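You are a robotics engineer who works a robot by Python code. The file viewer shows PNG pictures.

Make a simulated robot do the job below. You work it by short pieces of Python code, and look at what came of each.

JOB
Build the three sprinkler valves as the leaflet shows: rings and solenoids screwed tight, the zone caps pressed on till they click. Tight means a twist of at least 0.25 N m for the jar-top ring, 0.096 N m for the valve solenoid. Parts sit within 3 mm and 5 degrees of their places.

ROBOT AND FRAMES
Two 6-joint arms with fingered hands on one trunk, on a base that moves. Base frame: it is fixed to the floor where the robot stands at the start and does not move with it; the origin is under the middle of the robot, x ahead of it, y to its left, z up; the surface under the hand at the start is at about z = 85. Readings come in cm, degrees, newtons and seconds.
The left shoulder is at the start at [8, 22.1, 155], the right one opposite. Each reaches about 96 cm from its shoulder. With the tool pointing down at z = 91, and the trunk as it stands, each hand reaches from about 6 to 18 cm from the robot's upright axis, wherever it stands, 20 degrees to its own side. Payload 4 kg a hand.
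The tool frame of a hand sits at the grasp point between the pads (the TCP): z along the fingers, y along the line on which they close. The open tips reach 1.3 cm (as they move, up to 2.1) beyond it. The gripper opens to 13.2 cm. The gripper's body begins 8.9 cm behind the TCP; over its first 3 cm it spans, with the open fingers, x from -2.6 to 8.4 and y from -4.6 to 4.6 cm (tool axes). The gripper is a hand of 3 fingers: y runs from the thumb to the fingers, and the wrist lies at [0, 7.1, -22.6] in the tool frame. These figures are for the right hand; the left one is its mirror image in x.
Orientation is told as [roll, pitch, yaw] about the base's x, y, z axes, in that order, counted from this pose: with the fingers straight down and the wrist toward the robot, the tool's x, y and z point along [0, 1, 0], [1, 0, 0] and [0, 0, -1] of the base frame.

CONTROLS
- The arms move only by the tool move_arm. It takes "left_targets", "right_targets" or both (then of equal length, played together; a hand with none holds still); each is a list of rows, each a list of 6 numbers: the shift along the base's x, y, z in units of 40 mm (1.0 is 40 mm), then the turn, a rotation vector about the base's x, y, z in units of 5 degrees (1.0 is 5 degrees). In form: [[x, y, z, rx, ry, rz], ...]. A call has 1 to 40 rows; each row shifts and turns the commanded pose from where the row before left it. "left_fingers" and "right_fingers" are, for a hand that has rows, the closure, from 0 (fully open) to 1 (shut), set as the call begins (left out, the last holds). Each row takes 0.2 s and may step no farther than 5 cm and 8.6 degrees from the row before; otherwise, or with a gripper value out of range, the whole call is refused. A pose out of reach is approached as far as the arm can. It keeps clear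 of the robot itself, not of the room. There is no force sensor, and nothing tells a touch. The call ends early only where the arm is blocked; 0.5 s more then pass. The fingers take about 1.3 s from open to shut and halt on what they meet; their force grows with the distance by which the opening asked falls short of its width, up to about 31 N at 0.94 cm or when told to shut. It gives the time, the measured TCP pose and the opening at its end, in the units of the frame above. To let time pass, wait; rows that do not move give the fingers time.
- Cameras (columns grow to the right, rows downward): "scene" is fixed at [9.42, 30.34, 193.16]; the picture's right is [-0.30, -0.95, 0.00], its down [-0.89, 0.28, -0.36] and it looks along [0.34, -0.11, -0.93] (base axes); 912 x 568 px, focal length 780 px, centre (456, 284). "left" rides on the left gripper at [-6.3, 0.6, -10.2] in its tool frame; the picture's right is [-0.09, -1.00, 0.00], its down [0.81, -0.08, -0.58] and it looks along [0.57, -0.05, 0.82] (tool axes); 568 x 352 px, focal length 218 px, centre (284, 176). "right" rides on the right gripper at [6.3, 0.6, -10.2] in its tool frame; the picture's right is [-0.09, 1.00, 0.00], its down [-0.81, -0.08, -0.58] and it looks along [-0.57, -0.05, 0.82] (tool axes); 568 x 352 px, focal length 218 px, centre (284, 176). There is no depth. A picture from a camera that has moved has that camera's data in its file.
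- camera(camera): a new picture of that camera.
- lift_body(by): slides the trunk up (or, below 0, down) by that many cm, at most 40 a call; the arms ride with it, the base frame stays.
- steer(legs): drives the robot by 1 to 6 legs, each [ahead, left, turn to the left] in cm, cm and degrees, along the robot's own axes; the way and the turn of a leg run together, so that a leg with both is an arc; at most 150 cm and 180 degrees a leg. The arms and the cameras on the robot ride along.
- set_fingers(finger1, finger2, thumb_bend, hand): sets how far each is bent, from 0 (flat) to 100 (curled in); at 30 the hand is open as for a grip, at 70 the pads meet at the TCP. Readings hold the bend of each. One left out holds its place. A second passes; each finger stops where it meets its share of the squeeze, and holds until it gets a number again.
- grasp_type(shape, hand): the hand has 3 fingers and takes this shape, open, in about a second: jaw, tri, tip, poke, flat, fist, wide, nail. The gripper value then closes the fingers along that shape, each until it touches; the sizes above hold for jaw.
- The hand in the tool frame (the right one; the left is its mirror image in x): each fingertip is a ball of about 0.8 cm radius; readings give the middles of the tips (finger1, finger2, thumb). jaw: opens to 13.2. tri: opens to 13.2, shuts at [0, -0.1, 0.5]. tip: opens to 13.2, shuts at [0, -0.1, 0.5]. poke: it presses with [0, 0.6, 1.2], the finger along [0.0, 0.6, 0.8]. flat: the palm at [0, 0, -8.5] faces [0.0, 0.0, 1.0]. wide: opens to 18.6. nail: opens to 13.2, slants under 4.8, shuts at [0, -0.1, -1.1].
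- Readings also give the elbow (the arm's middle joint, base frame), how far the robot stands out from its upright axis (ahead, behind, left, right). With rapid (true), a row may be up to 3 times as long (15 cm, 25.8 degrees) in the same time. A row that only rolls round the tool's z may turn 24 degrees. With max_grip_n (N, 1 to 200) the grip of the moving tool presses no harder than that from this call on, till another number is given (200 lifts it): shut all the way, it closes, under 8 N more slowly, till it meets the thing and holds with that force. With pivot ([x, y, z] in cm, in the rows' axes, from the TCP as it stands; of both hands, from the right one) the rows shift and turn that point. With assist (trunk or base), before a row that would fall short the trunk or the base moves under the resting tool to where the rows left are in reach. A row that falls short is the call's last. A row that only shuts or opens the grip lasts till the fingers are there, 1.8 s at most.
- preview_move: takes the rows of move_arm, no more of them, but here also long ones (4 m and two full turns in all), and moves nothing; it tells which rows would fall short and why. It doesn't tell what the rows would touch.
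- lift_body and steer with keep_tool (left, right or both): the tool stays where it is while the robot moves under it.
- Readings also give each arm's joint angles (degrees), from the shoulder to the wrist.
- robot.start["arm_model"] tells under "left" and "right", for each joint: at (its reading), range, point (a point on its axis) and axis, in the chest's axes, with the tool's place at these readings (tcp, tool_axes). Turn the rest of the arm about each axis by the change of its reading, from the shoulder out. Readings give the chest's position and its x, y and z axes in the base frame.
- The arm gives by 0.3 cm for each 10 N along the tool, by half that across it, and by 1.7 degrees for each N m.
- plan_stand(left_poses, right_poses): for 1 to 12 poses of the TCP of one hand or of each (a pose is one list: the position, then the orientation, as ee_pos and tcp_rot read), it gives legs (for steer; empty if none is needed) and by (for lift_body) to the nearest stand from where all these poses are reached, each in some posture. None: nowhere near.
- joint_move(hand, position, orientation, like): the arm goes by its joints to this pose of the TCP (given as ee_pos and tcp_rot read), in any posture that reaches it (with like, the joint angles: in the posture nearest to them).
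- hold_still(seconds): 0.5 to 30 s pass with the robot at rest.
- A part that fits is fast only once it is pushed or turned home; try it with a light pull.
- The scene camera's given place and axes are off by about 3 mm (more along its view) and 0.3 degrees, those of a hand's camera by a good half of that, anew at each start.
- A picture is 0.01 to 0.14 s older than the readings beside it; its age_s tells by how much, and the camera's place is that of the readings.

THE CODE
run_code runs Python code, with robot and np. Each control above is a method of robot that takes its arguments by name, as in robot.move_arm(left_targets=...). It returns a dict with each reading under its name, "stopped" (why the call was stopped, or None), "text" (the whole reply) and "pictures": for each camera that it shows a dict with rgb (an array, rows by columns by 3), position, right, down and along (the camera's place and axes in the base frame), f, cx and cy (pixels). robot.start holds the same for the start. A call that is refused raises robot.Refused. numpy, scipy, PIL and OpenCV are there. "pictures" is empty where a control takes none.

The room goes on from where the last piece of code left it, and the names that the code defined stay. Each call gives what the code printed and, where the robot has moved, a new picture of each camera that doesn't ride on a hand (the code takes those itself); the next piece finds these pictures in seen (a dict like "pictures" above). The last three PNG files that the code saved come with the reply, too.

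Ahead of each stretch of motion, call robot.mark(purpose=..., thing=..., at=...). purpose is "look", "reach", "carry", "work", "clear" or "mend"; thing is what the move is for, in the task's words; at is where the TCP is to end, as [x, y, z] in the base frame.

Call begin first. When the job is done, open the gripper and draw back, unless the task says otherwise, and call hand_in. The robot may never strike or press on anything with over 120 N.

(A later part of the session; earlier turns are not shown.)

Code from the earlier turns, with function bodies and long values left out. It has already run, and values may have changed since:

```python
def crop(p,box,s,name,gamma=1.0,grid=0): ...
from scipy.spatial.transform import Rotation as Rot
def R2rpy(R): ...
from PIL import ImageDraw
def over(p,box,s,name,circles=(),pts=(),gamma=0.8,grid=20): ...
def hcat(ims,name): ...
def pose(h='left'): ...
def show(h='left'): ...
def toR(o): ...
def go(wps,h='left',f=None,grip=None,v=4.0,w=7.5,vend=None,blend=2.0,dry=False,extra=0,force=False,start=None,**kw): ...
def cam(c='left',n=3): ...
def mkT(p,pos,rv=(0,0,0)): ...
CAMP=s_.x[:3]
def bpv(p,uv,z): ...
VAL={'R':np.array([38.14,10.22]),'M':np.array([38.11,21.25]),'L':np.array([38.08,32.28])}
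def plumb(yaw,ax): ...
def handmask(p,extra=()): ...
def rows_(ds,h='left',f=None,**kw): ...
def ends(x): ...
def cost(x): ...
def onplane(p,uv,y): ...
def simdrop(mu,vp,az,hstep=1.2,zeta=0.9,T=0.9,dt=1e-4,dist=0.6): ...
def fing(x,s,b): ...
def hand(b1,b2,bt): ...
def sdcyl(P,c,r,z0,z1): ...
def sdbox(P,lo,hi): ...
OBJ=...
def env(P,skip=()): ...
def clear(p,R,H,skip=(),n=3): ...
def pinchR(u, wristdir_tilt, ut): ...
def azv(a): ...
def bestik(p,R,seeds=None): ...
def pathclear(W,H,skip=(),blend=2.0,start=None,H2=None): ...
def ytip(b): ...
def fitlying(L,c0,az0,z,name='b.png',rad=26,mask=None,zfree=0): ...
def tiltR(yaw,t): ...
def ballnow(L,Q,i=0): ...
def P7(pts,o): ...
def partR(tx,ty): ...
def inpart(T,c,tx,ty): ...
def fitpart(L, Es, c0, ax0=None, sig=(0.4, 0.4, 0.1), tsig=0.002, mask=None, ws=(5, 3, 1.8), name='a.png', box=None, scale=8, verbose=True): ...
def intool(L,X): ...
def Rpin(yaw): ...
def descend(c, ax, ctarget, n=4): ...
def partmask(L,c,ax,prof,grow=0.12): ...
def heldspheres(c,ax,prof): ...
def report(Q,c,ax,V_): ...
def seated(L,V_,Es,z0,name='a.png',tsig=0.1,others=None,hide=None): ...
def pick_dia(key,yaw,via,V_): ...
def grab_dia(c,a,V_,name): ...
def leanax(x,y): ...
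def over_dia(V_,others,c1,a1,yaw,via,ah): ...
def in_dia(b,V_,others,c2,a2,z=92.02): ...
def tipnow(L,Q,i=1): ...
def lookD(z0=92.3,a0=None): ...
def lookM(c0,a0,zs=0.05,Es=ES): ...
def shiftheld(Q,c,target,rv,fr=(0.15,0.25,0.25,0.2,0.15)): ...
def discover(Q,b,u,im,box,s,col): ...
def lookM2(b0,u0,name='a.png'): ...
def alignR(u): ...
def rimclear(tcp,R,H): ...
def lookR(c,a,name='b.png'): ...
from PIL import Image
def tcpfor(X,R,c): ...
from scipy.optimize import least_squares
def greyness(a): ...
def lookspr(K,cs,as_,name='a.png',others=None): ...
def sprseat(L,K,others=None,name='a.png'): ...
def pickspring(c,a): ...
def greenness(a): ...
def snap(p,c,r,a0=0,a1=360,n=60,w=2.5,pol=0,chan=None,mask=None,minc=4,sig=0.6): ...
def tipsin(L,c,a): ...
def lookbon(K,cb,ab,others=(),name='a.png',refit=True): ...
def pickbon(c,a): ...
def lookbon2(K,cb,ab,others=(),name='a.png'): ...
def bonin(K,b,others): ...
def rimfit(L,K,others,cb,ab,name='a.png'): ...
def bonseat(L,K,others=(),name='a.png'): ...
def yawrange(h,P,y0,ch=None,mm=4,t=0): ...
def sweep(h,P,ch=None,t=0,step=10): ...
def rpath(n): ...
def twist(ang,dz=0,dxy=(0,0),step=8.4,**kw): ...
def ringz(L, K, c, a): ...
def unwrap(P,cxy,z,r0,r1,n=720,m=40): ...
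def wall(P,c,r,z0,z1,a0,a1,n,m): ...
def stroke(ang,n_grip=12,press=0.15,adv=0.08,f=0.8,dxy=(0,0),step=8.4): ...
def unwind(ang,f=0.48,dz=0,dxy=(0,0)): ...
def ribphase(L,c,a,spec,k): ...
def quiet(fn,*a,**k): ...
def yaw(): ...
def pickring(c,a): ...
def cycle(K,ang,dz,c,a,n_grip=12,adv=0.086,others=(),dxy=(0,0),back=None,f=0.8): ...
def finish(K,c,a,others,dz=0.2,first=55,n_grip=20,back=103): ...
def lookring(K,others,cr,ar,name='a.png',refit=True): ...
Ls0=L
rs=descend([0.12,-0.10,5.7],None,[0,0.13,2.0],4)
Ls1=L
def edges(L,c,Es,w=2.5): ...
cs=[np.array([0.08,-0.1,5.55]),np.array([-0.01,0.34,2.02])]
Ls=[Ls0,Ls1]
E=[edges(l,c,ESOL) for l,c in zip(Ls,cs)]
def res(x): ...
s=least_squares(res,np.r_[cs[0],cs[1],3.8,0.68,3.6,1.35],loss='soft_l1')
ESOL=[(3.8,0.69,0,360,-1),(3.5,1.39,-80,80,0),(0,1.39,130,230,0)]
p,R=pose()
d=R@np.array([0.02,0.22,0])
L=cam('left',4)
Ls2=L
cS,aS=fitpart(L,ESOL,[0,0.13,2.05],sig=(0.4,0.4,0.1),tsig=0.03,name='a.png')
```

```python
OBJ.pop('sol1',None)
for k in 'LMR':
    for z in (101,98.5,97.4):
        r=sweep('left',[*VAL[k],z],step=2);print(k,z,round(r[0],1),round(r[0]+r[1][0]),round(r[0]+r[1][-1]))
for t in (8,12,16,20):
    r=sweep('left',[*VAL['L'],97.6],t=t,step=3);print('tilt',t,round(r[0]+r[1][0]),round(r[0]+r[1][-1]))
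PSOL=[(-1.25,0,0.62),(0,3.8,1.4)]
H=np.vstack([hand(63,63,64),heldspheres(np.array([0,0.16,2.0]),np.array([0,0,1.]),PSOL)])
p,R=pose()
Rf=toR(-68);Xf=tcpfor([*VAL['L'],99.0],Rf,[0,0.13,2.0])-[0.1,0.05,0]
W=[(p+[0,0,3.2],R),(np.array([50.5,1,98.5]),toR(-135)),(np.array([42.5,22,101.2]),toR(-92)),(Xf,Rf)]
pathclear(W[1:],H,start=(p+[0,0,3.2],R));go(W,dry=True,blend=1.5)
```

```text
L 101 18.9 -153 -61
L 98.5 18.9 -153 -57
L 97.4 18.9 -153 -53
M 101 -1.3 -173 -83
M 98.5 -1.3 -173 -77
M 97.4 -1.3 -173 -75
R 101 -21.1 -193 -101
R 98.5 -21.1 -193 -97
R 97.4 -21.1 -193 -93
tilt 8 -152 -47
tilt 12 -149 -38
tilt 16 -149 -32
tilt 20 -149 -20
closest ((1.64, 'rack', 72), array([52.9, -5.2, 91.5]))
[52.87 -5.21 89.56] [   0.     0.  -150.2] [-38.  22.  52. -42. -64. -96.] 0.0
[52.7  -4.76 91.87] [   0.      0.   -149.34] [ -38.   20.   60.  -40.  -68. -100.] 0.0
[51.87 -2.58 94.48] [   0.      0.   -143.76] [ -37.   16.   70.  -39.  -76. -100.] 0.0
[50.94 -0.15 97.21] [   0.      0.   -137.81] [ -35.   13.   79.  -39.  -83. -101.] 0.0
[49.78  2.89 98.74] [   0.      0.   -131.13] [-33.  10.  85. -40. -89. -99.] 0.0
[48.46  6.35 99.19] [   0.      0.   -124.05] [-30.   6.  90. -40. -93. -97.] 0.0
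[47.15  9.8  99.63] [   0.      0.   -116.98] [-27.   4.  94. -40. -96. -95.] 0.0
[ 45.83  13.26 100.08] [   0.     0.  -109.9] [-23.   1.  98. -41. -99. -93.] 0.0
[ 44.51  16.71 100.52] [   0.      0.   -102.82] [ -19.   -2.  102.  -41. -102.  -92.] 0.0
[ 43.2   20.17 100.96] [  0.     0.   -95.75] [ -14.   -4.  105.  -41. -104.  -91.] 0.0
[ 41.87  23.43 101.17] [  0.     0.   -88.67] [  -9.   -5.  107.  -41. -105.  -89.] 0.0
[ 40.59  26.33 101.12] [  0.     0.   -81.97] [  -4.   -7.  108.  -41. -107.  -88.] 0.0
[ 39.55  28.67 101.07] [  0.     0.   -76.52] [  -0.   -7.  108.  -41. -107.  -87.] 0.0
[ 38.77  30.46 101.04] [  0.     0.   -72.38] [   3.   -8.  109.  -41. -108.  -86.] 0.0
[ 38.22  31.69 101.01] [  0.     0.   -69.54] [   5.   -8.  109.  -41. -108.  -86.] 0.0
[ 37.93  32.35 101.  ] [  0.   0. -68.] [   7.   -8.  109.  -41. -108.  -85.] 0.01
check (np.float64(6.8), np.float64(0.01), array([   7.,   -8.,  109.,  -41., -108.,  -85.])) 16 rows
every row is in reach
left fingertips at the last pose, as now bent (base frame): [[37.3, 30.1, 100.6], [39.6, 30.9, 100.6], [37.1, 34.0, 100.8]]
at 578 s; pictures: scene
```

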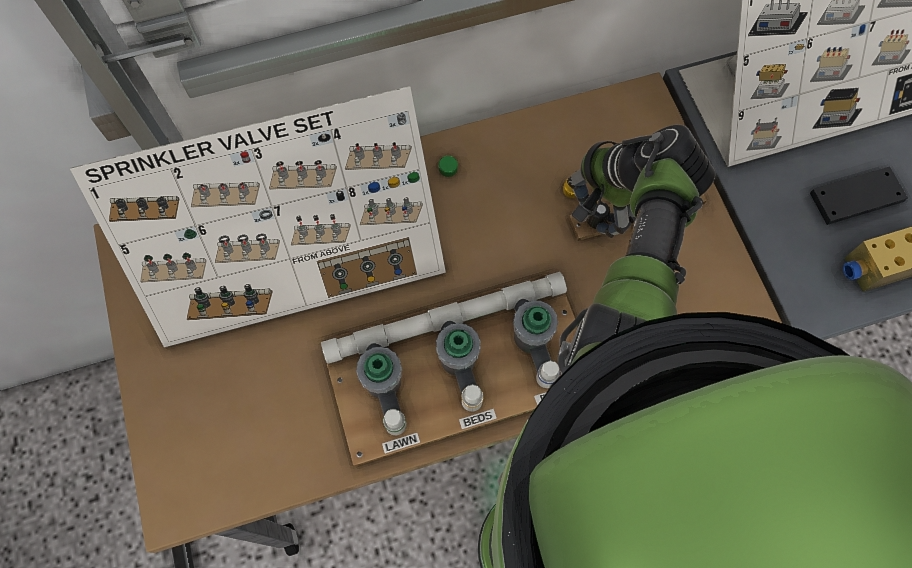

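```python
Rf=toR(-65);Xf=tcpfor([*VAL['L'],98.9],Rf,[0,0.13,2.0])-[0.1,0.05,0]
W=[(p+[0,0,5.2],R),(np.array([50.5,1,98.8]),toR(-135)),(np.array([42.5,22,101.1]),toR(-91)),(Xf,Rf)]
robot.mark(purpose='carry',thing='first solenoid to the left valve',at=Xf.round(1).tolist())
go(W,blend=1.5,v=3.6);show()
L=cam('left',4);Ls3=L
cS,aS=fitpart(L,ESOL,[0,0.16,2.0],sig=(0.4,0.4,0.1),tsig=0.03,name='a.png');tipsin(L,cS,aS)
crop(L,(200,40,360,220),6,'b.png',0.7,20)
```

```text
t 582.5 stop None pos [37.78, 32.44, 101.02] rot [0.1, 0.4, -64.9] w 2.29 
  tips [[-1.24, 1.84, 0.44], [1.2, 1.99, 0.51], [-0.06, -1.84, 0.3]] bend [63.0, 63.0, 64.0] 
  q [6.6, -8.0, 0.0, 108.8, -40.9, -110.0, -82.9] chest [0.17, -0.02, 158.5]
base [0.01 0.2  2.01] lean [-0.85 -1.15] n [28, 21, 14] rms 0.53 | world [37.87 32.28 99.01]
tips r,h [(2.05, 1.58), (2.12, 1.55), (2.07, 1.67)]
at 582 s; pictures: scene, a.png, b.png
```

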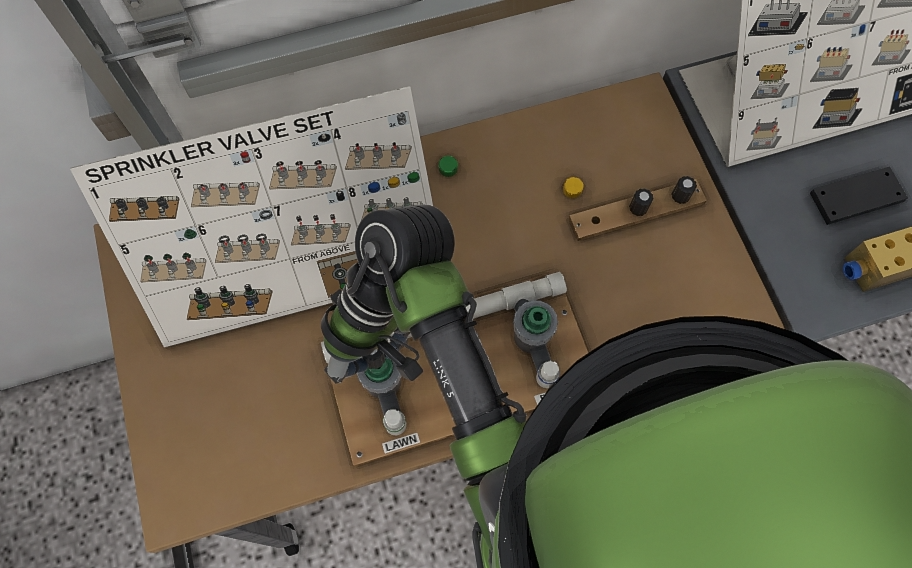

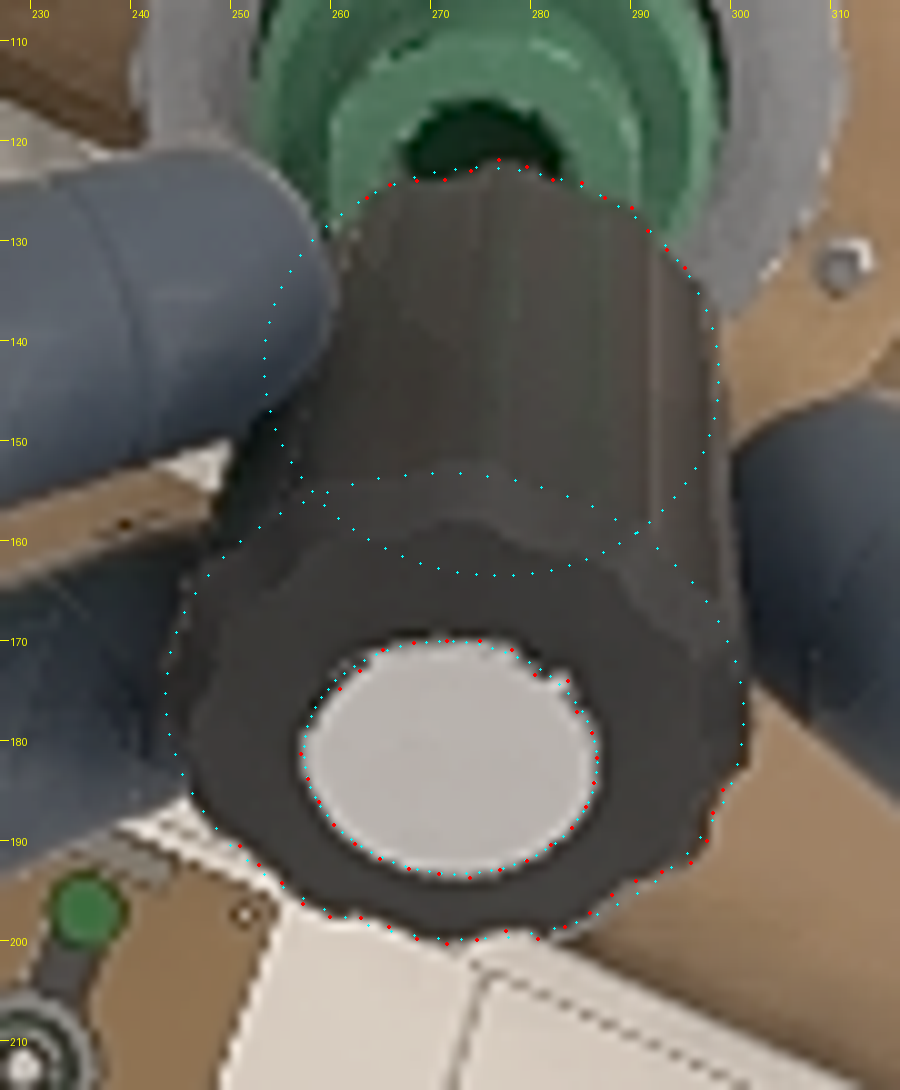

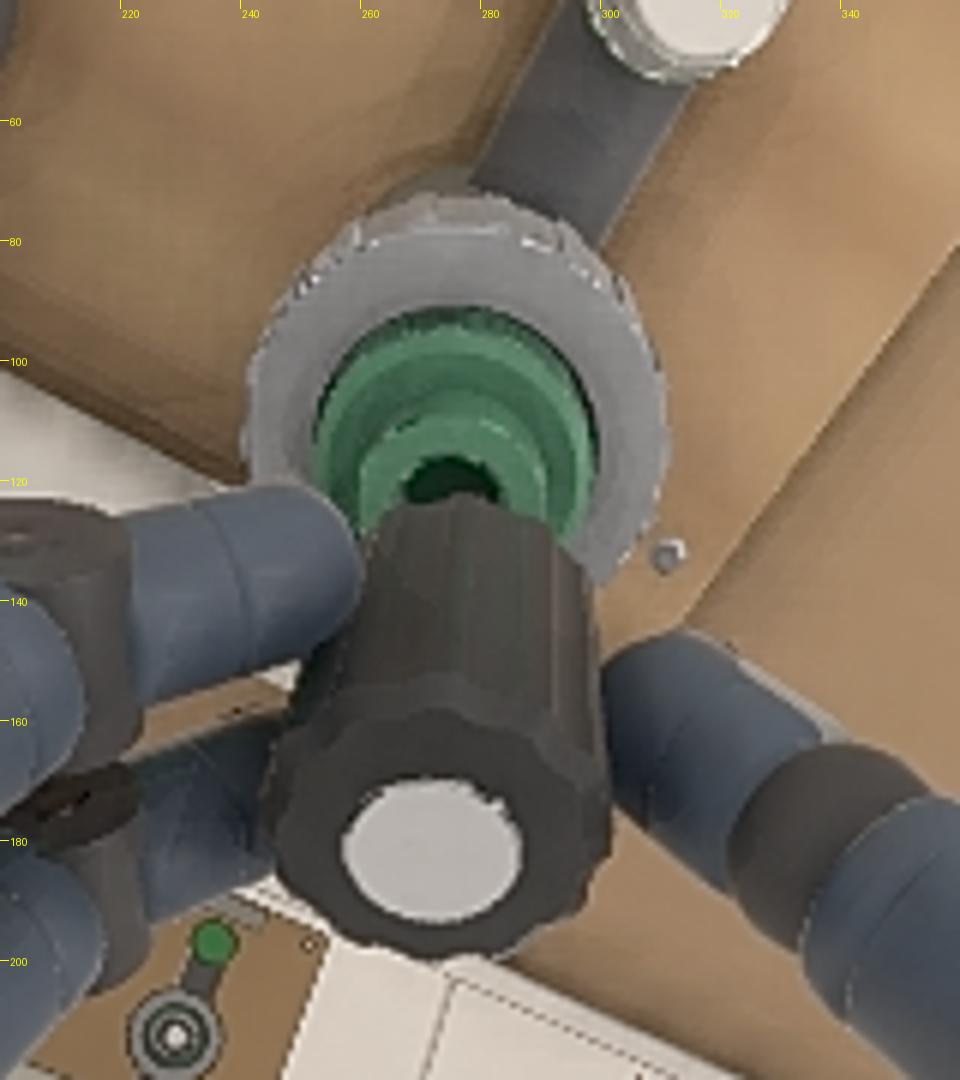

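```python
EBV=[(0,0.635,90,270,1),(0,1.18,70,130,0),(0,1.18,230,290,0),(-2.0,1.9,95,265,1),(-2.0,2.89,60,130,0),(-2.0,2.89,230,300,0),(-3.87,2.89,140,220,0)]
def lookhole(L,cS,aS,K,name='a.png',zs=0.15,c0=None,Es=None):
    m=handmask(L)|partmask(L,cS,aS,[(0,3.55,1.39)],0.06)
    if c0 is None:c0=L['R'].T@(np.r_[VAL[K],95.45]-L['tcp']-[0.1,0.05,0])
    c,a=fitpart(L,EBV if Es is None else Es,c0,sig=(0.3,0.3,zs),tsig=0.004,mask=m,ws=(3.5,2.2,1.5),name=name)
    gap=c[2]-cS[2];tip=cS+aS/aS[2]*1.0
    print('hole top',c.round(3),'gap',gap.round(2),'hole - stub tip (tool xy)',(c-tip)[:2].round(3))
    return c,a
cH,aH=lookhole(L,cS,aS,'L')
```

```text
base [0.09 0.34 5.43] lean [0.01 0.39] n [13, 7, 5, 28, 11, 4, 13] rms 0.42 | world [38.   32.21 95.59]
hole top [0.09 0.34 5.43] gap 3.42 hole - stub tip (tool xy) [0.1  0.17]
at 582 s; pictures: a.png
```

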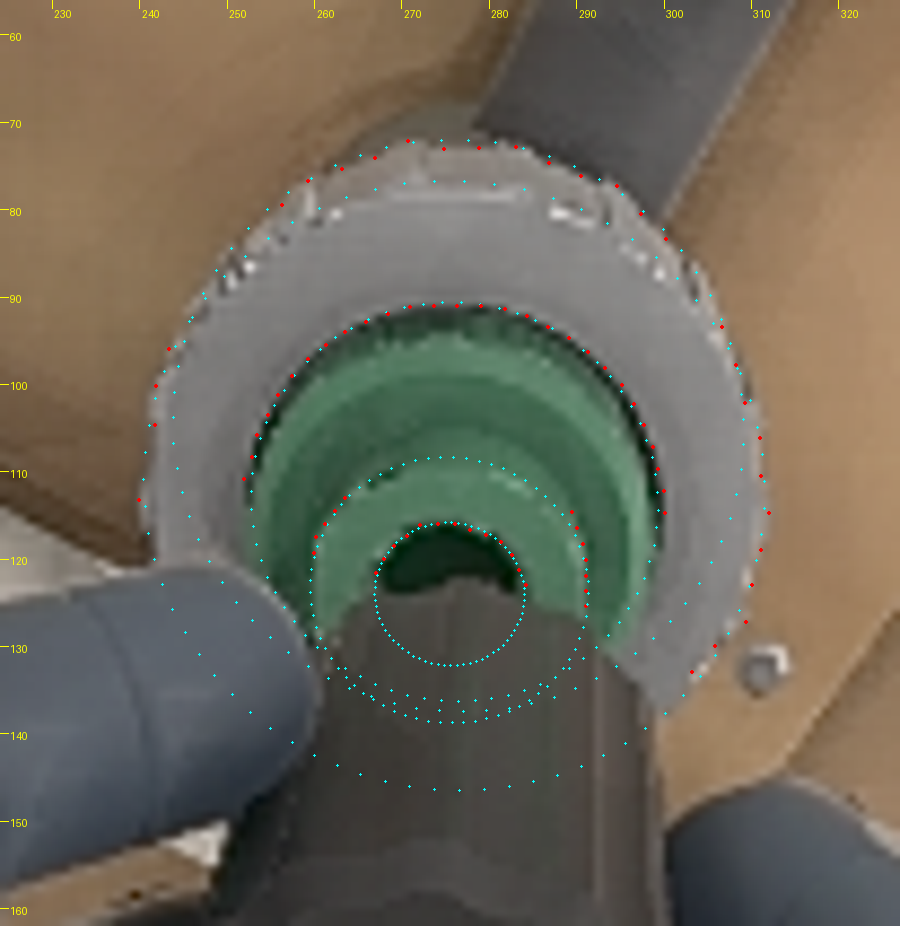

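```python
for l,c in [(Ls0,[0.15,-0.1,5.7]),(Ls1,[0.04,0.33,2.06]),(Ls2,[0,0.16,2.0]),(Ls3,[0,0.2,2.0])]:
    print((l['R'].T@np.array([0,0,-1.])).round(3),end=' ');fitpart(l,ESOL,c,sig=(0.4,0.4,0.1),tsig=0.03,name=None)
ims=[crop(l,(235,110,315,210),5,None,0.55) for l in (Ls1,Ls2,Ls3)];hcat(ims,'a.png')
```

```text
[-0. -0.  1.] base [ 0.15 -0.11  5.68] lean [-0.33 -0.1 ] n [30, 26, 14] rms 0.4 | world [52.65 -5.25 86.43]
[-0. -0.  1.] base [0.04 0.32 2.08] lean [-0.45 -0.32] n [30, 25, 16] rms 0.46 | world [52.61 -5.14 86.36]
[0. 0. 1.] base [-0.    0.17  2.  ] lean [-0.65 -1.16] n [28, 22, 11] rms 0.45 | world [52.72 -5.29 86.32]
[-0.    0.01  1.  ] base [0.01 0.2  2.01] lean [-0.83 -1.17] n [28, 21, 14] rms 0.54 | world [37.87 32.28 99.01]
at 582 s; pictures: a.png
```

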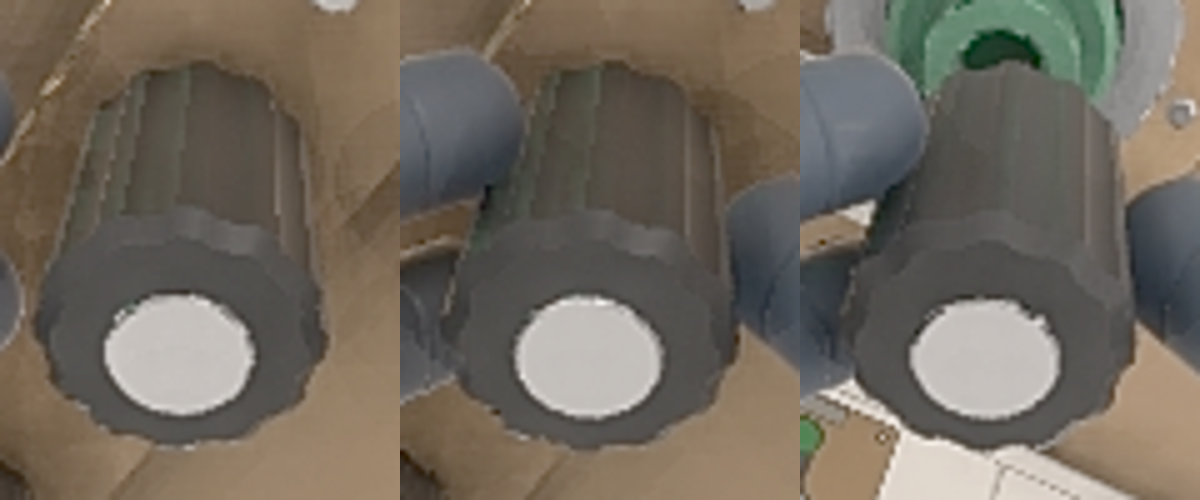

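```python
def toward(L,cS,axS,cH,gap,dyaw=0,fr=None):
    # rows that bring the solenoid's base `gap` above the hole top, plumb
    p,R=L['tcp'],L['R'];Hh=p+R@cH
    y=R2rpy(R)[2]+dyaw;Rn=plumb(y,axS) if axS is not None else Rot.from_rotvec([0,0,np.radians(dyaw)]).as_matrix()@R
    a=np.array(axS if axS is not None else [0,0,1.]);a=a/a[2]
    Xn=Hh+[0,0,gap-0.8]-Rn@(cS+a*0.8);d=Xn-p;rv=np.degrees(Rot.from_matrix(Rn@R.T).as_rotvec())
    fr=fr or [(0.6,0.4),(0.4,0.42),(0,0.18)]
    return [np.r_[d*[a_,a_,b_],rv*a_] for a_,b_ in fr]
axS=np.array([-0.007,-0.015,1])
rs=toward(L,cS,axS,cH,1.45,dyaw=3);print(np.round(rs,2))
robot.mark(purpose='carry',thing='first solenoid into the left bonnet',at=[38.0,32.35,98.3])
rows_(rs);show()
L=cam('left',6);Ls4=L
cS,aS=fitpart(L,ESOL,[0,0.2,2.0],sig=(0.4,0.4,0.1),tsig=0.03,name=None)
cH,aH=lookhole(L,cS,aS,'L',Es=EBV[1:]+[(0,1.18,130,230,0)])
```

```text
[[ 0.06 -0.03 -0.79 -0.59 -0.5   1.8 ]
 [ 0.04 -0.02 -0.83 -0.4  -0.33  1.2 ]
 [ 0.   -0.   -0.36 -0.   -0.    0.  ]]
t 583.9 stop None pos [37.94, 32.21, 99.04] rot [0.6, -1.3, -61.9] w 2.29 
  tips [[-1.24, 1.84, 0.44], [1.2, 1.99, 0.51], [-0.06, -1.84, 0.3]] bend [63.0, 63.0, 64.0] 
  q [7.7, -8.0, 0.0, 106.0, -38.3, -108.5, -78.5] chest [0.17, -0.01, 158.5]
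base [-0.09  0.3   1.91] lean [-1.23  0.38] n [28, 20, 9] rms 0.66 | world [38.04 31.87 97.14]
base [-0.    0.06  3.49] lean [-0.57 -1.3 ] n [3, 0, 27, 10, 3, 13, 7] rms 0.51 | world [38.03 32.1  95.55]
hole top [-0.01  0.06  3.49] gap 1.58 hole - stub tip (tool xy) [ 0.11 -0.25]
at 584 s; pictures: scene, a.png
```

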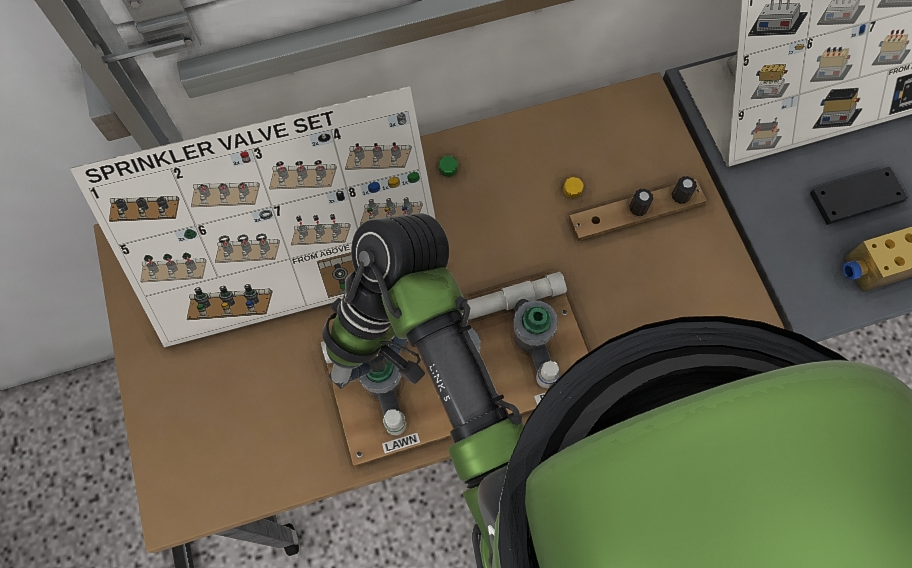

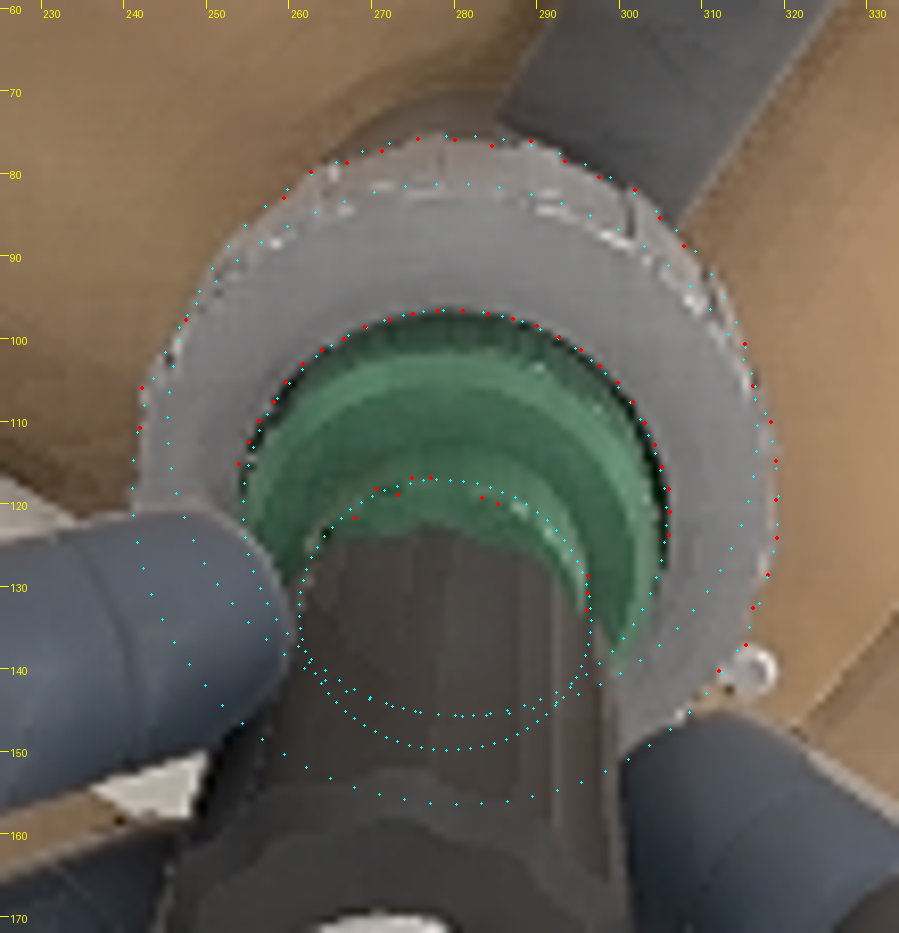

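```python
ESG=[(3.8,0.69,0,360,-1),(3.5,1.39,-80,80,0),(0,1.39,135,225,'G')]
for l in (Ls3,Ls4):
    cS,aS=fitpart(l,ESG,[0,0.2,2.0],sig=(0.4,0.4,0.05),tsig=0.03,name='b.png',ws=(3,2,1.5))
cH,aH=lookhole(L,cS,aS,'L',Es=EBV[3:]+[(0,1.18,70,130,0),(0,1.18,230,290,0),(-1.2,1.8,100,260,-1)],zs=0.08)
```

```text
base [-0.03  0.24  1.99] lean [-1.23 -0.48] n [28, 20, 10] rms 0.55 | world [37.85 32.22 99.03]
base [0.   0.23 1.99] lean [-0.7  -0.59] n [28, 17, 11] rms 0.48 | world [38.09 31.97 97.06]
base [-0.    0.05  3.58] lean [-0.45 -1.32] n [26, 9, 5, 13, 4, 1, 22] rms 0.44 | world [38.03 32.11 95.46]
hole top [-0.    0.05  3.58] gap 1.59 hole - stub tip (tool xy) [ 0.01 -0.17]
at 584 s; pictures: b.png, a.png
```

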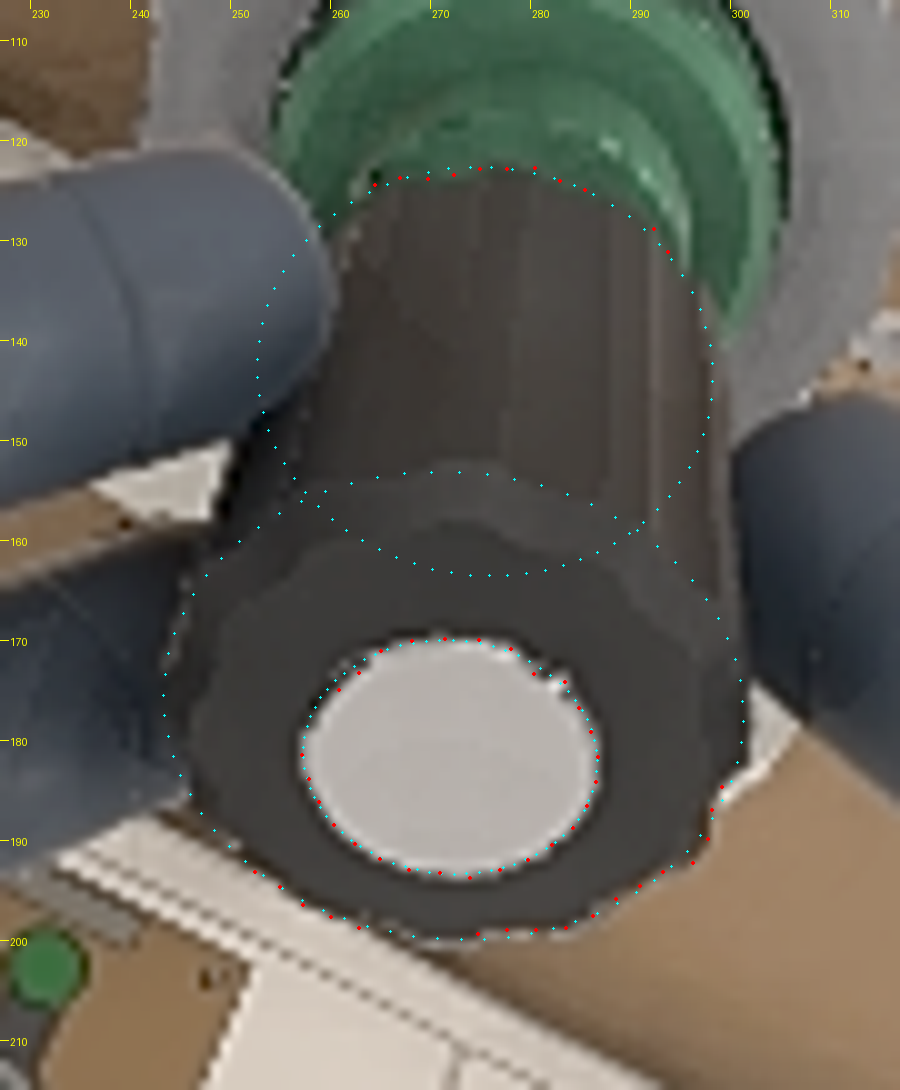

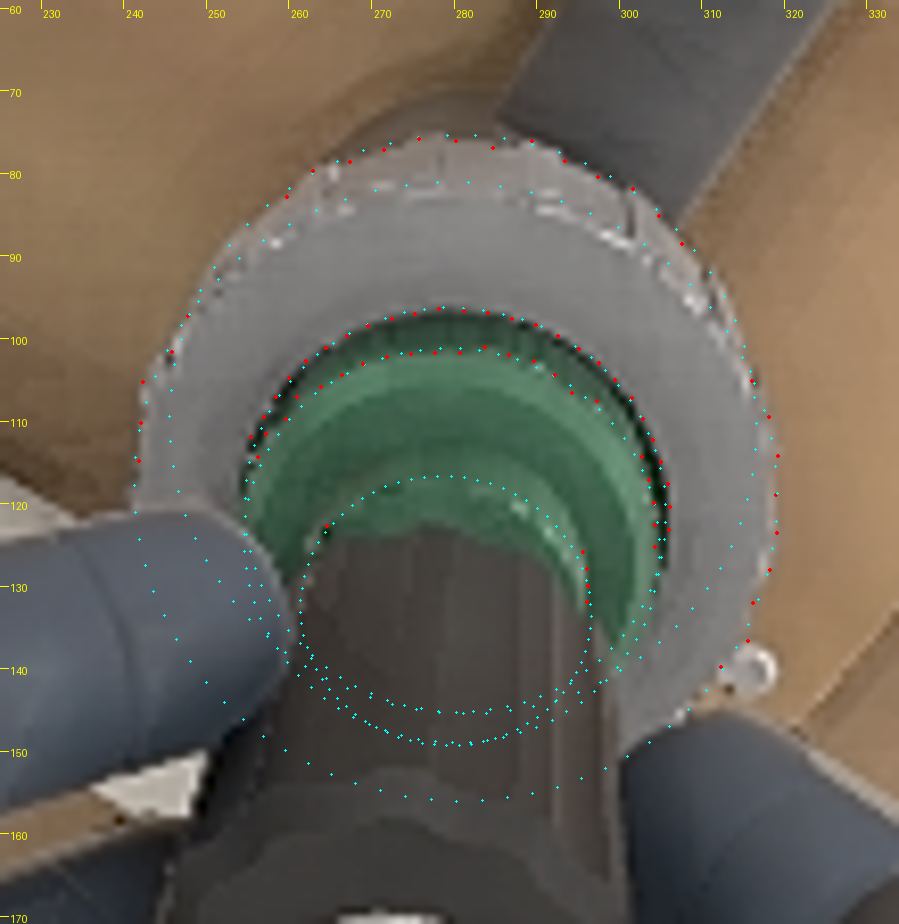

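```python
EBH=EBV[3:]+[(-1.2,1.8,100,260,-1)]
def looksol(K,cS,aS,name='a.png',n=6,zs=0.12,refit=True):
    L=cam('left',n)
    c,a=fitpart(L,ESG,cS,ax0=aS,sig=(0.3,0.3,0.1),tsig=0.02,name=None,ws=(3,2,1.5)) if refit else (cS,aS)
    ch,ah=lookhole(L,c,a,K,Es=EBH,zs=zs,name=None)
    if name:
        q=inpart(mkT(L,CAMP),c,a[0]/a[2],a[1]/a[2]);over(q,(215,70,335,215),7,name,[((0,0,0),1.39),((0,0,3.8),0.69)],gamma=0.55)
    return L,c,a,ch
p,R=pose();d=R@np.array([0,-0.14,0])
rows_([np.r_[d[:2],-0.2],(0,0,-0.35),(0,0,-0.2)]);show()
L,c_,a_,cH=looksol('L',cS,aS);Ls5=L
```

```text
t 584.9 stop None pos [37.76, 32.44, 98.37] rot [0.5, -1.3, -62.1] w 2.28 
  tips [[-1.24, 1.84, 0.44], [1.18, 2.08, 0.48], [-0.06, -1.84, 0.3]] bend [63.0, 62.0, 64.0] 
  q [7.8, -8.2, 0.0, 104.8, -38.0, -107.3, -77.8] chest [0.08, 0.03, 158.45]
base [0.14 0.25 2.11] lean [-0.73 -0.82] n [30, 21, 11] rms 0.49 | world [38.04 32.25 96.27]
base [0.07 0.18 2.8 ] lean [-0.45 -1.33] n [24, 7, 4, 12, 19] rms 0.51 | world [37.95 32.27 95.58]
hole top [0.07 0.18 2.8 ] gap 0.69 hole - stub tip (tool xy) [-0.05 -0.06]
at 585 s; pictures: scene, a.png
```

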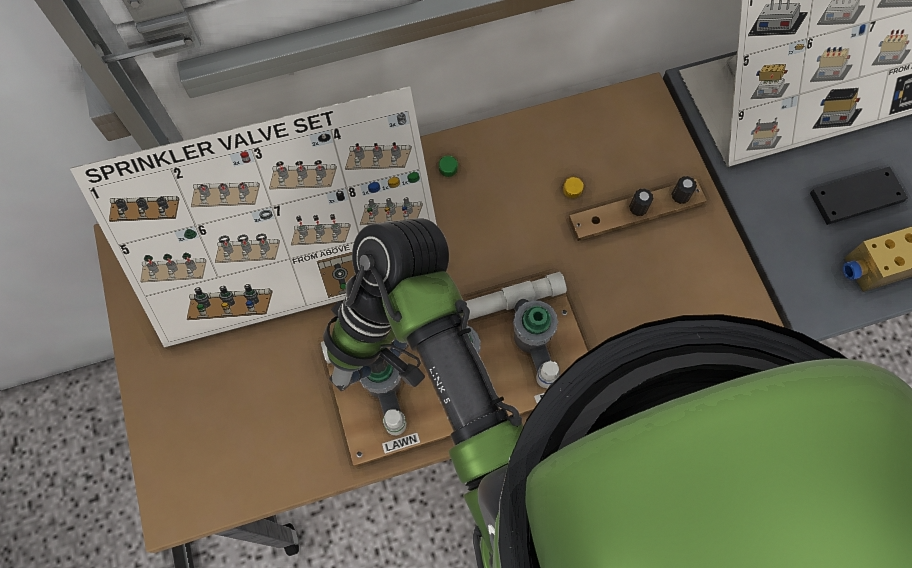

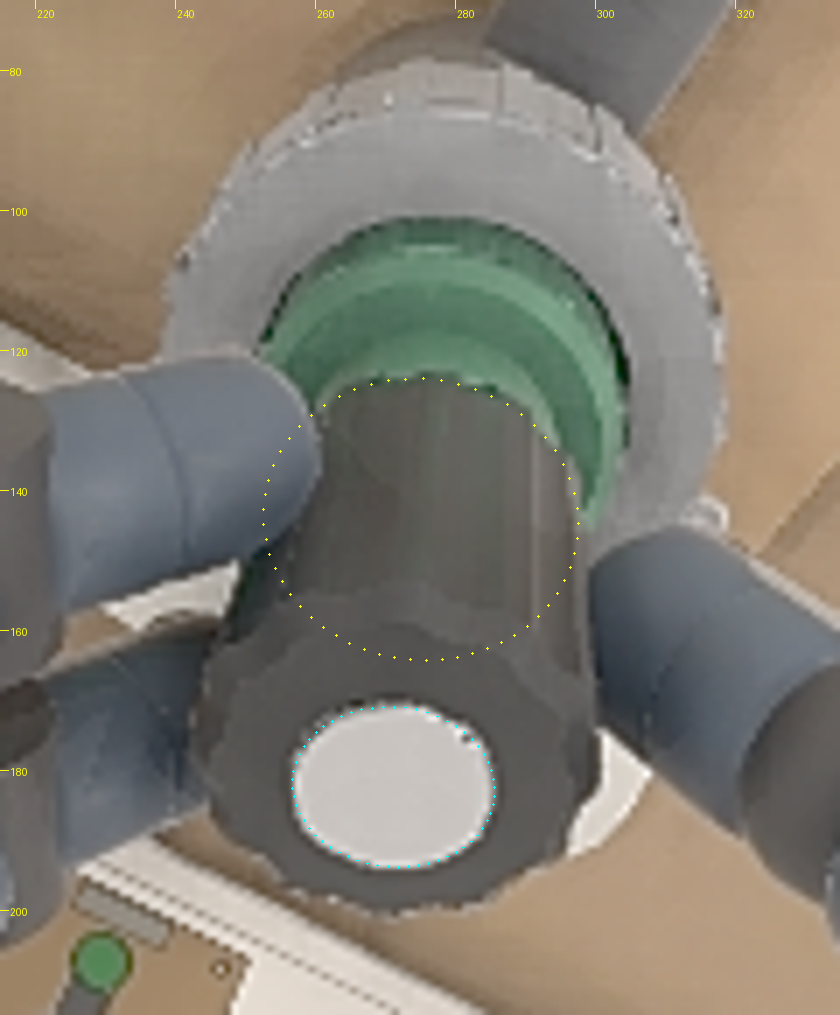

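```python
def turnrows(ang,c,dz=0,press=0,dxy=(0,0),step=8.4,R=None):
    # turn by ang (deg, + = anticlockwise) about the upright line through tool point c
    R=pose()[1] if R is None else R;v=R@np.array([c[0],c[1],c[2] if len(c)>2 else 2.0]);n=int(np.ceil(abs(ang)/step))+1
    w=np.ones(n);w[0]=w[-1]=0.5;w/=w.sum();o=[]
    for i in range(n):
        v2=Rot.from_rotvec([0,0,np.radians(ang*w[i])]).apply(v);d=v-v2;v=v2
        o.append(np.r_[d[:2]+np.array(dxy)*w[i],dz*w[i]-(press/2 if i<2 else 0),0,0,ang*w[i]])
    return o
robot.mark(purpose='work',thing='screw the left solenoid in',at=[38.0,32.3,98.2])
rows_(turnrows(-88,[0.06,0.2,2.4],dz=-0.08));show()
L,c_,a_,cH=looksol('L',c_,a_);Ls6=L
```

```text
t 587.9 stop None pos [38.27, 32.44, 98.2] rot [0.4, -1.1, -149.7] w 2.31 
  tips [[-1.21, 1.82, 0.5], [1.21, 1.94, 0.55], [0.07, -1.85, 0.31]] bend [64.0, 63.0, 63.0] 
  q [16.3, -19.7, 0.0, 114.4, -10.0, -57.0, -163.3] chest [0.22, 0.03, 158.49]
base [0.16 0.11 2.13] lean [-0.52 -1.47] n [29, 19, 11] rms 0.48 | world [38.22 32.21 96.07]
base [0.03 0.12 2.61] lean [-0.38 -1.11] n [25, 8, 4, 10, 19] rms 0.4 | world [38.15 32.31 95.59]
hole top [0.03 0.12 2.61] gap 0.48 hole - stub tip (tool xy) [-0.12  0.03]
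at 588 s; pictures: scene, a.png
```

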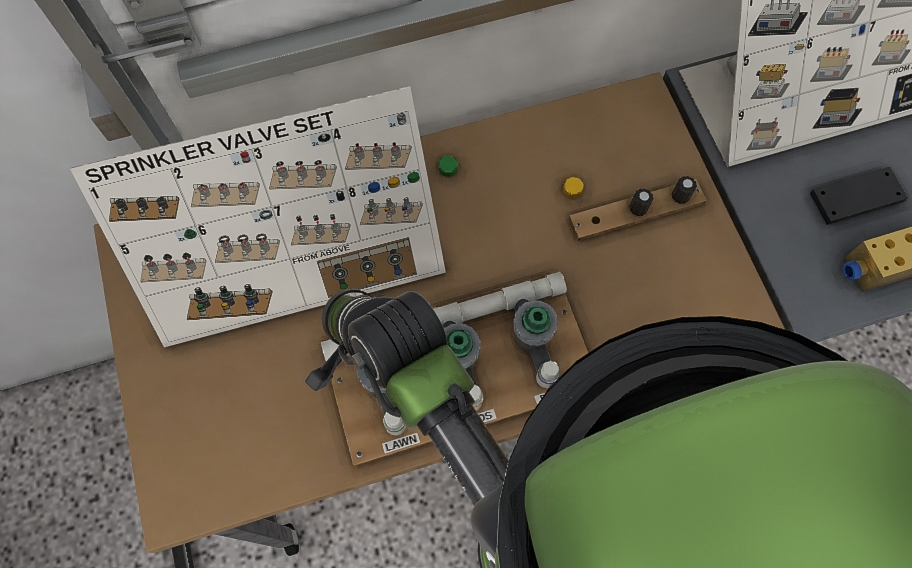

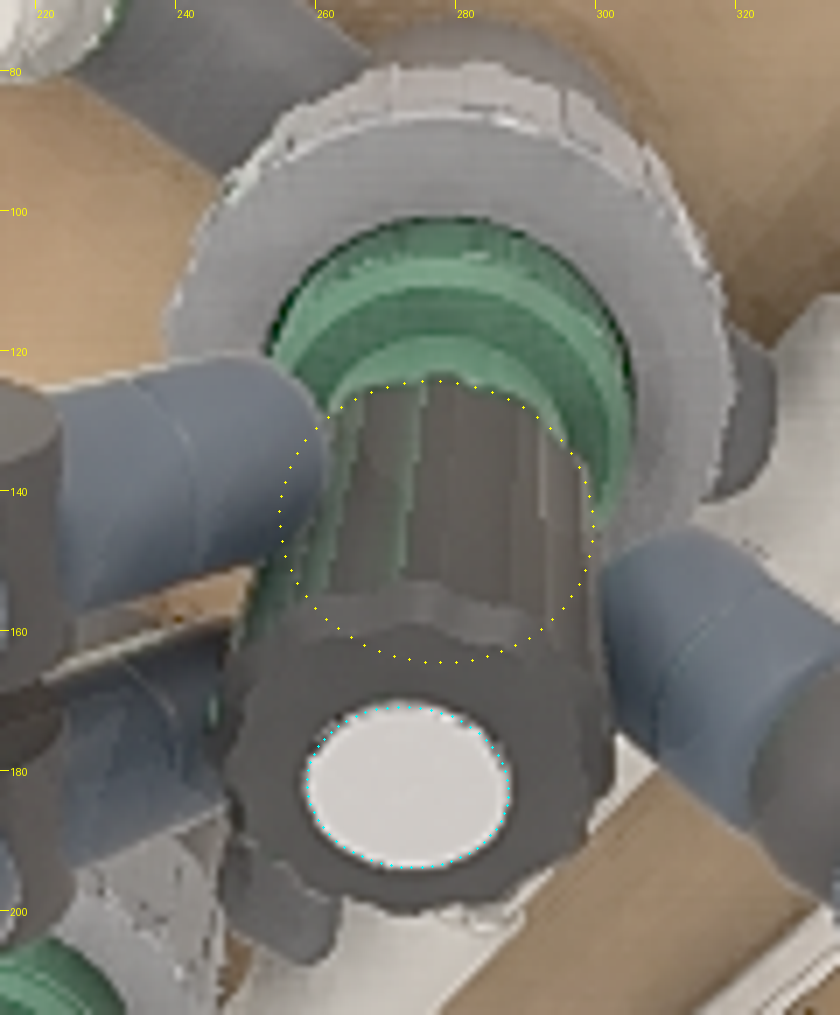

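```python
def gapfit(L,K,c0=None,gap0=0.6,name=None,verbose=True,zs=0.1):
    T=mkT(L,CAMP);dn=L['R'].T@np.array([0,0,-1.]);ch=L['R'].T@(np.r_[VAL[K],95.5]-L['tcp']-[0.05,0.03,0])
    if c0 is not None:ch[:2]=c0[:2]
    x0=np.r_[ch,dn[:2]/dn[2],gap0];x=x0.copy();hm=handmask(L)
    for w in (4.5,2.8,1.6):
        q=inpart(T,x[:3],x[3],x[4]);az=np.degrees(np.arctan2(-q['position'][1],-q['position'][0]));O=[]
        m=hm|partmask(L,x[:3]-dn*x[5],dn,[(0,3.55,1.39)],0.06)
        for Es,mm,s in((EBH,m,0),(ESG,hm,1)):
            for z,r,a0,a1,pol in Es:
                uv=snap(q,np.r_[0,0,z+s*x[5]],r,az+a0,az+a1,n=max(8,int((a1-a0)/(6 if r>1 else 9))),w=w,pol=pol,mask=mm);O.append((z,r,s,uv))
        def res(x):
            q=inpart(T,x[:3],x[3],x[4]);o=[(x[:3]-x0[:3])/[0.3,0.3,zs],(x[3:5]-x0[3:5])/0.004]
            for z,r,s,uv in O:
                if len(uv):X=bpv(q,uv,z+s*x[5]);o.append((np.hypot(X[:,0],X[:,1])-r)*218/np.linalg.norm(X-q['position'],axis=1)/0.8)
            return np.concatenate(o)
        s_=least_squares(res,x,loss='soft_l1',f_scale=0.6);x=s_.x
    q=inpart(T,x[:3],x[3],x[4]);X=bpv(q,O[len(EBH)][3],3.8+x[5]);A=np.c_[2*X[:,:2],np.ones(len(X))];k=np.linalg.lstsq(A,(X[:,:2]**2).sum(1),rcond=None)[0]
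    if verbose:print('hole',x[:3].round(2),'gap',x[5].round(3),'disc off',k[:2].round(2),'rms',(np.sqrt(np.mean(s_.fun[5:]**2))*0.8).round(2))
    if name:
        box=(215,70,335,215);im=over(q,box,7,None,[((0,0,z+s*x[5]),r) for z,r,s,uv in O],gamma=0.55);d=ImageDraw.Draw(im)
        for z,r,s,uv in O:
            for u,v in (uv-box[:2])*7 if len(uv) else []:d.ellipse([u-1.5,v-1.5,u+1.5,v+1.5],fill=(255,0,0))
        im.save(name)
    return x[:3],x[5],dn
gapfit(Ls4,'L',gap0=1.5);gapfit(Ls5,'L',gap0=0.8);gapfit(Ls6,'L',gap0=0.7,name='a.png')
```

```text
hole [-0.02  0.09  3.5 ] gap 1.531 disc off [0.   0.01] rms 0.49
hole [0.11 0.18 2.9 ] gap 0.826 disc off [0.01 0.  ] rms 0.53
hole [0.07 0.12 2.72] gap 0.695 disc off [0. 0.] rms 0.52
at 588 s; pictures: a.png
```

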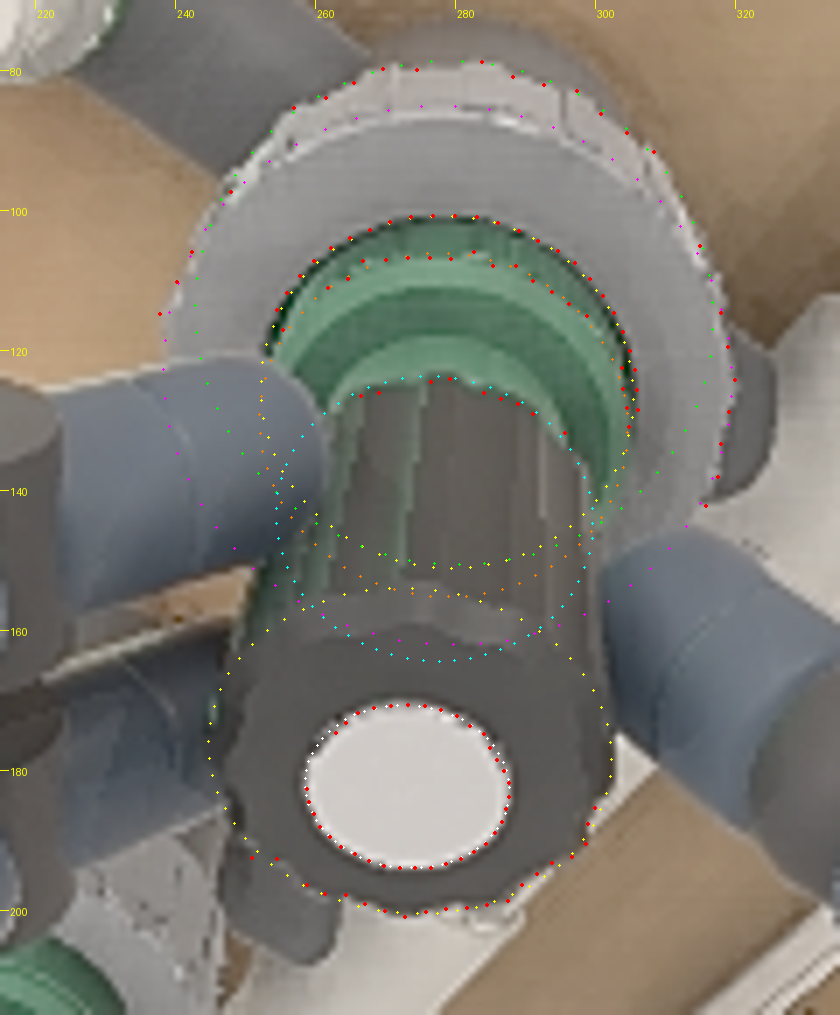

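```python
rows_([(0,0,-0.15),(0,0,-0.1)]);show()
L=cam('left',6);Ls7=L;cH,g,dn=gapfit(L,'L',gap0=0.6,name='a.png')
```

```text
t 588.5 stop None pos [38.35, 32.52, 98.14] rot [0.4, -0.9, -149.8] w 2.32 
  tips [[-1.21, 1.82, 0.5], [1.18, 1.88, 0.54], [0.07, -1.85, 0.31]] bend [64.0, 63.0, 63.0] 
  q [16.3, -19.8, 0.0, 114.4, -10.1, -56.6, -163.3] chest [0.2, 0.0, 158.5]
hole [0.07 0.1  2.71] gap 0.747 disc off [0. 0.] rms 0.51
at 588 s; pictures: scene, a.png
```

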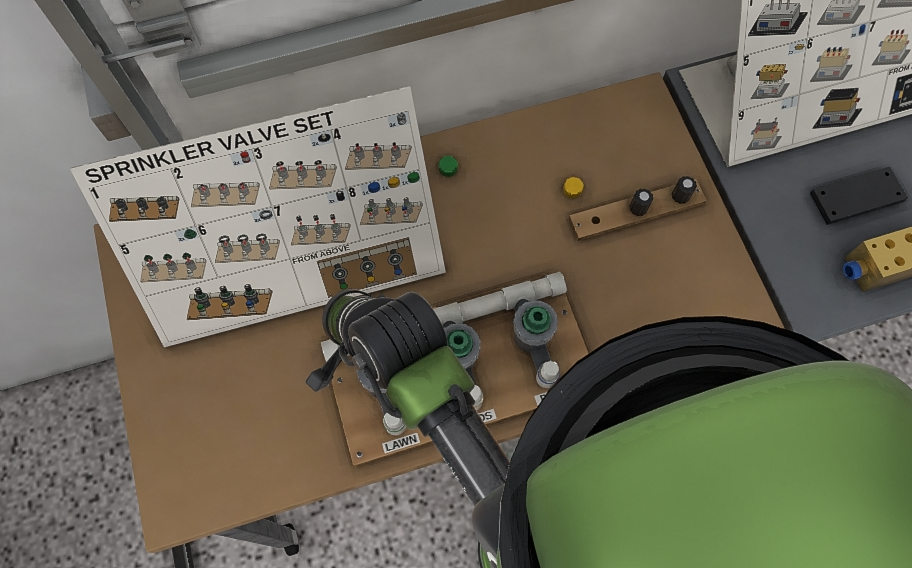

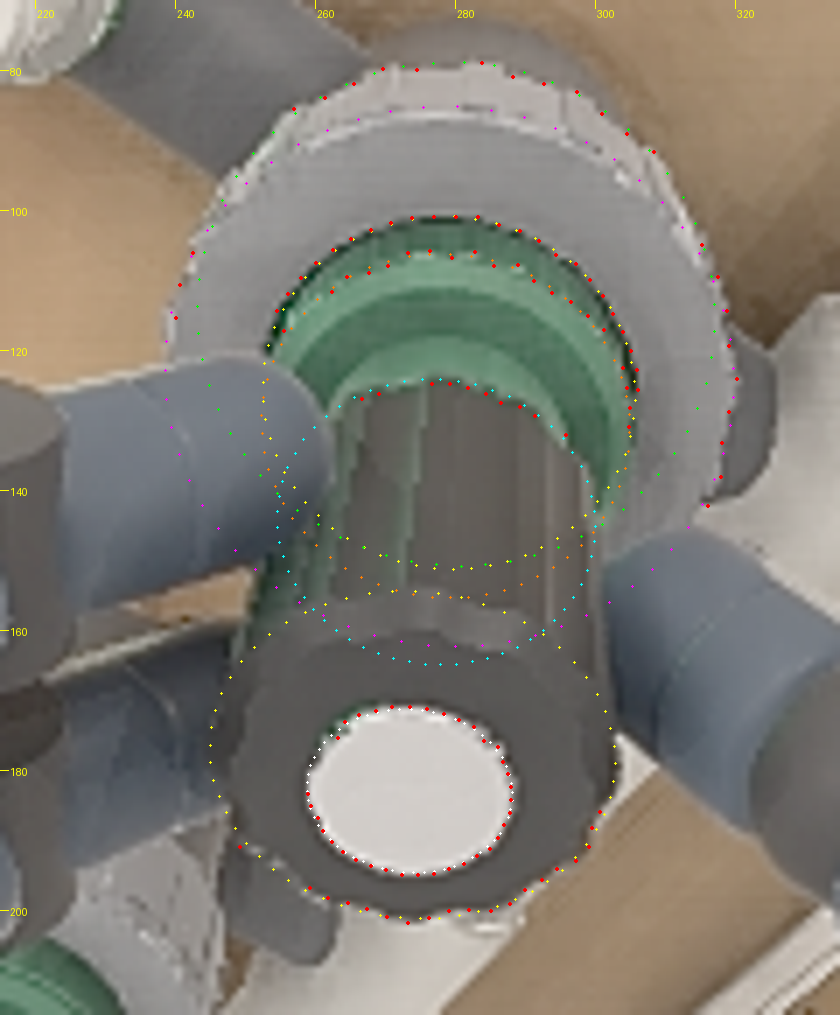

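```python
rows_([(0,0,0.3),(0,0,0.25)]);show()
L=cam('left',6);Ls8=L;cH,g,dn=gapfit(L,'L',gap0=0.8,name='a.png')
```

```text
t 589.1 stop None pos [38.14, 32.44, 98.25] rot [0.4, -1.1, -149.8] w 2.32 
  tips [[-1.21, 1.82, 0.5], [1.18, 1.88, 0.54], [0.07, -1.85, 0.31]] bend [64.0, 63.0, 63.0] 
  q [16.3, -20.0, 0.0, 114.7, -10.1, -56.9, -163.3] chest [0.23, 0.06, 158.43]
hole [0.08 0.05 2.76] gap 0.704 disc off [0. 0.] rms 0.55
at 589 s; pictures: scene, a.png
```

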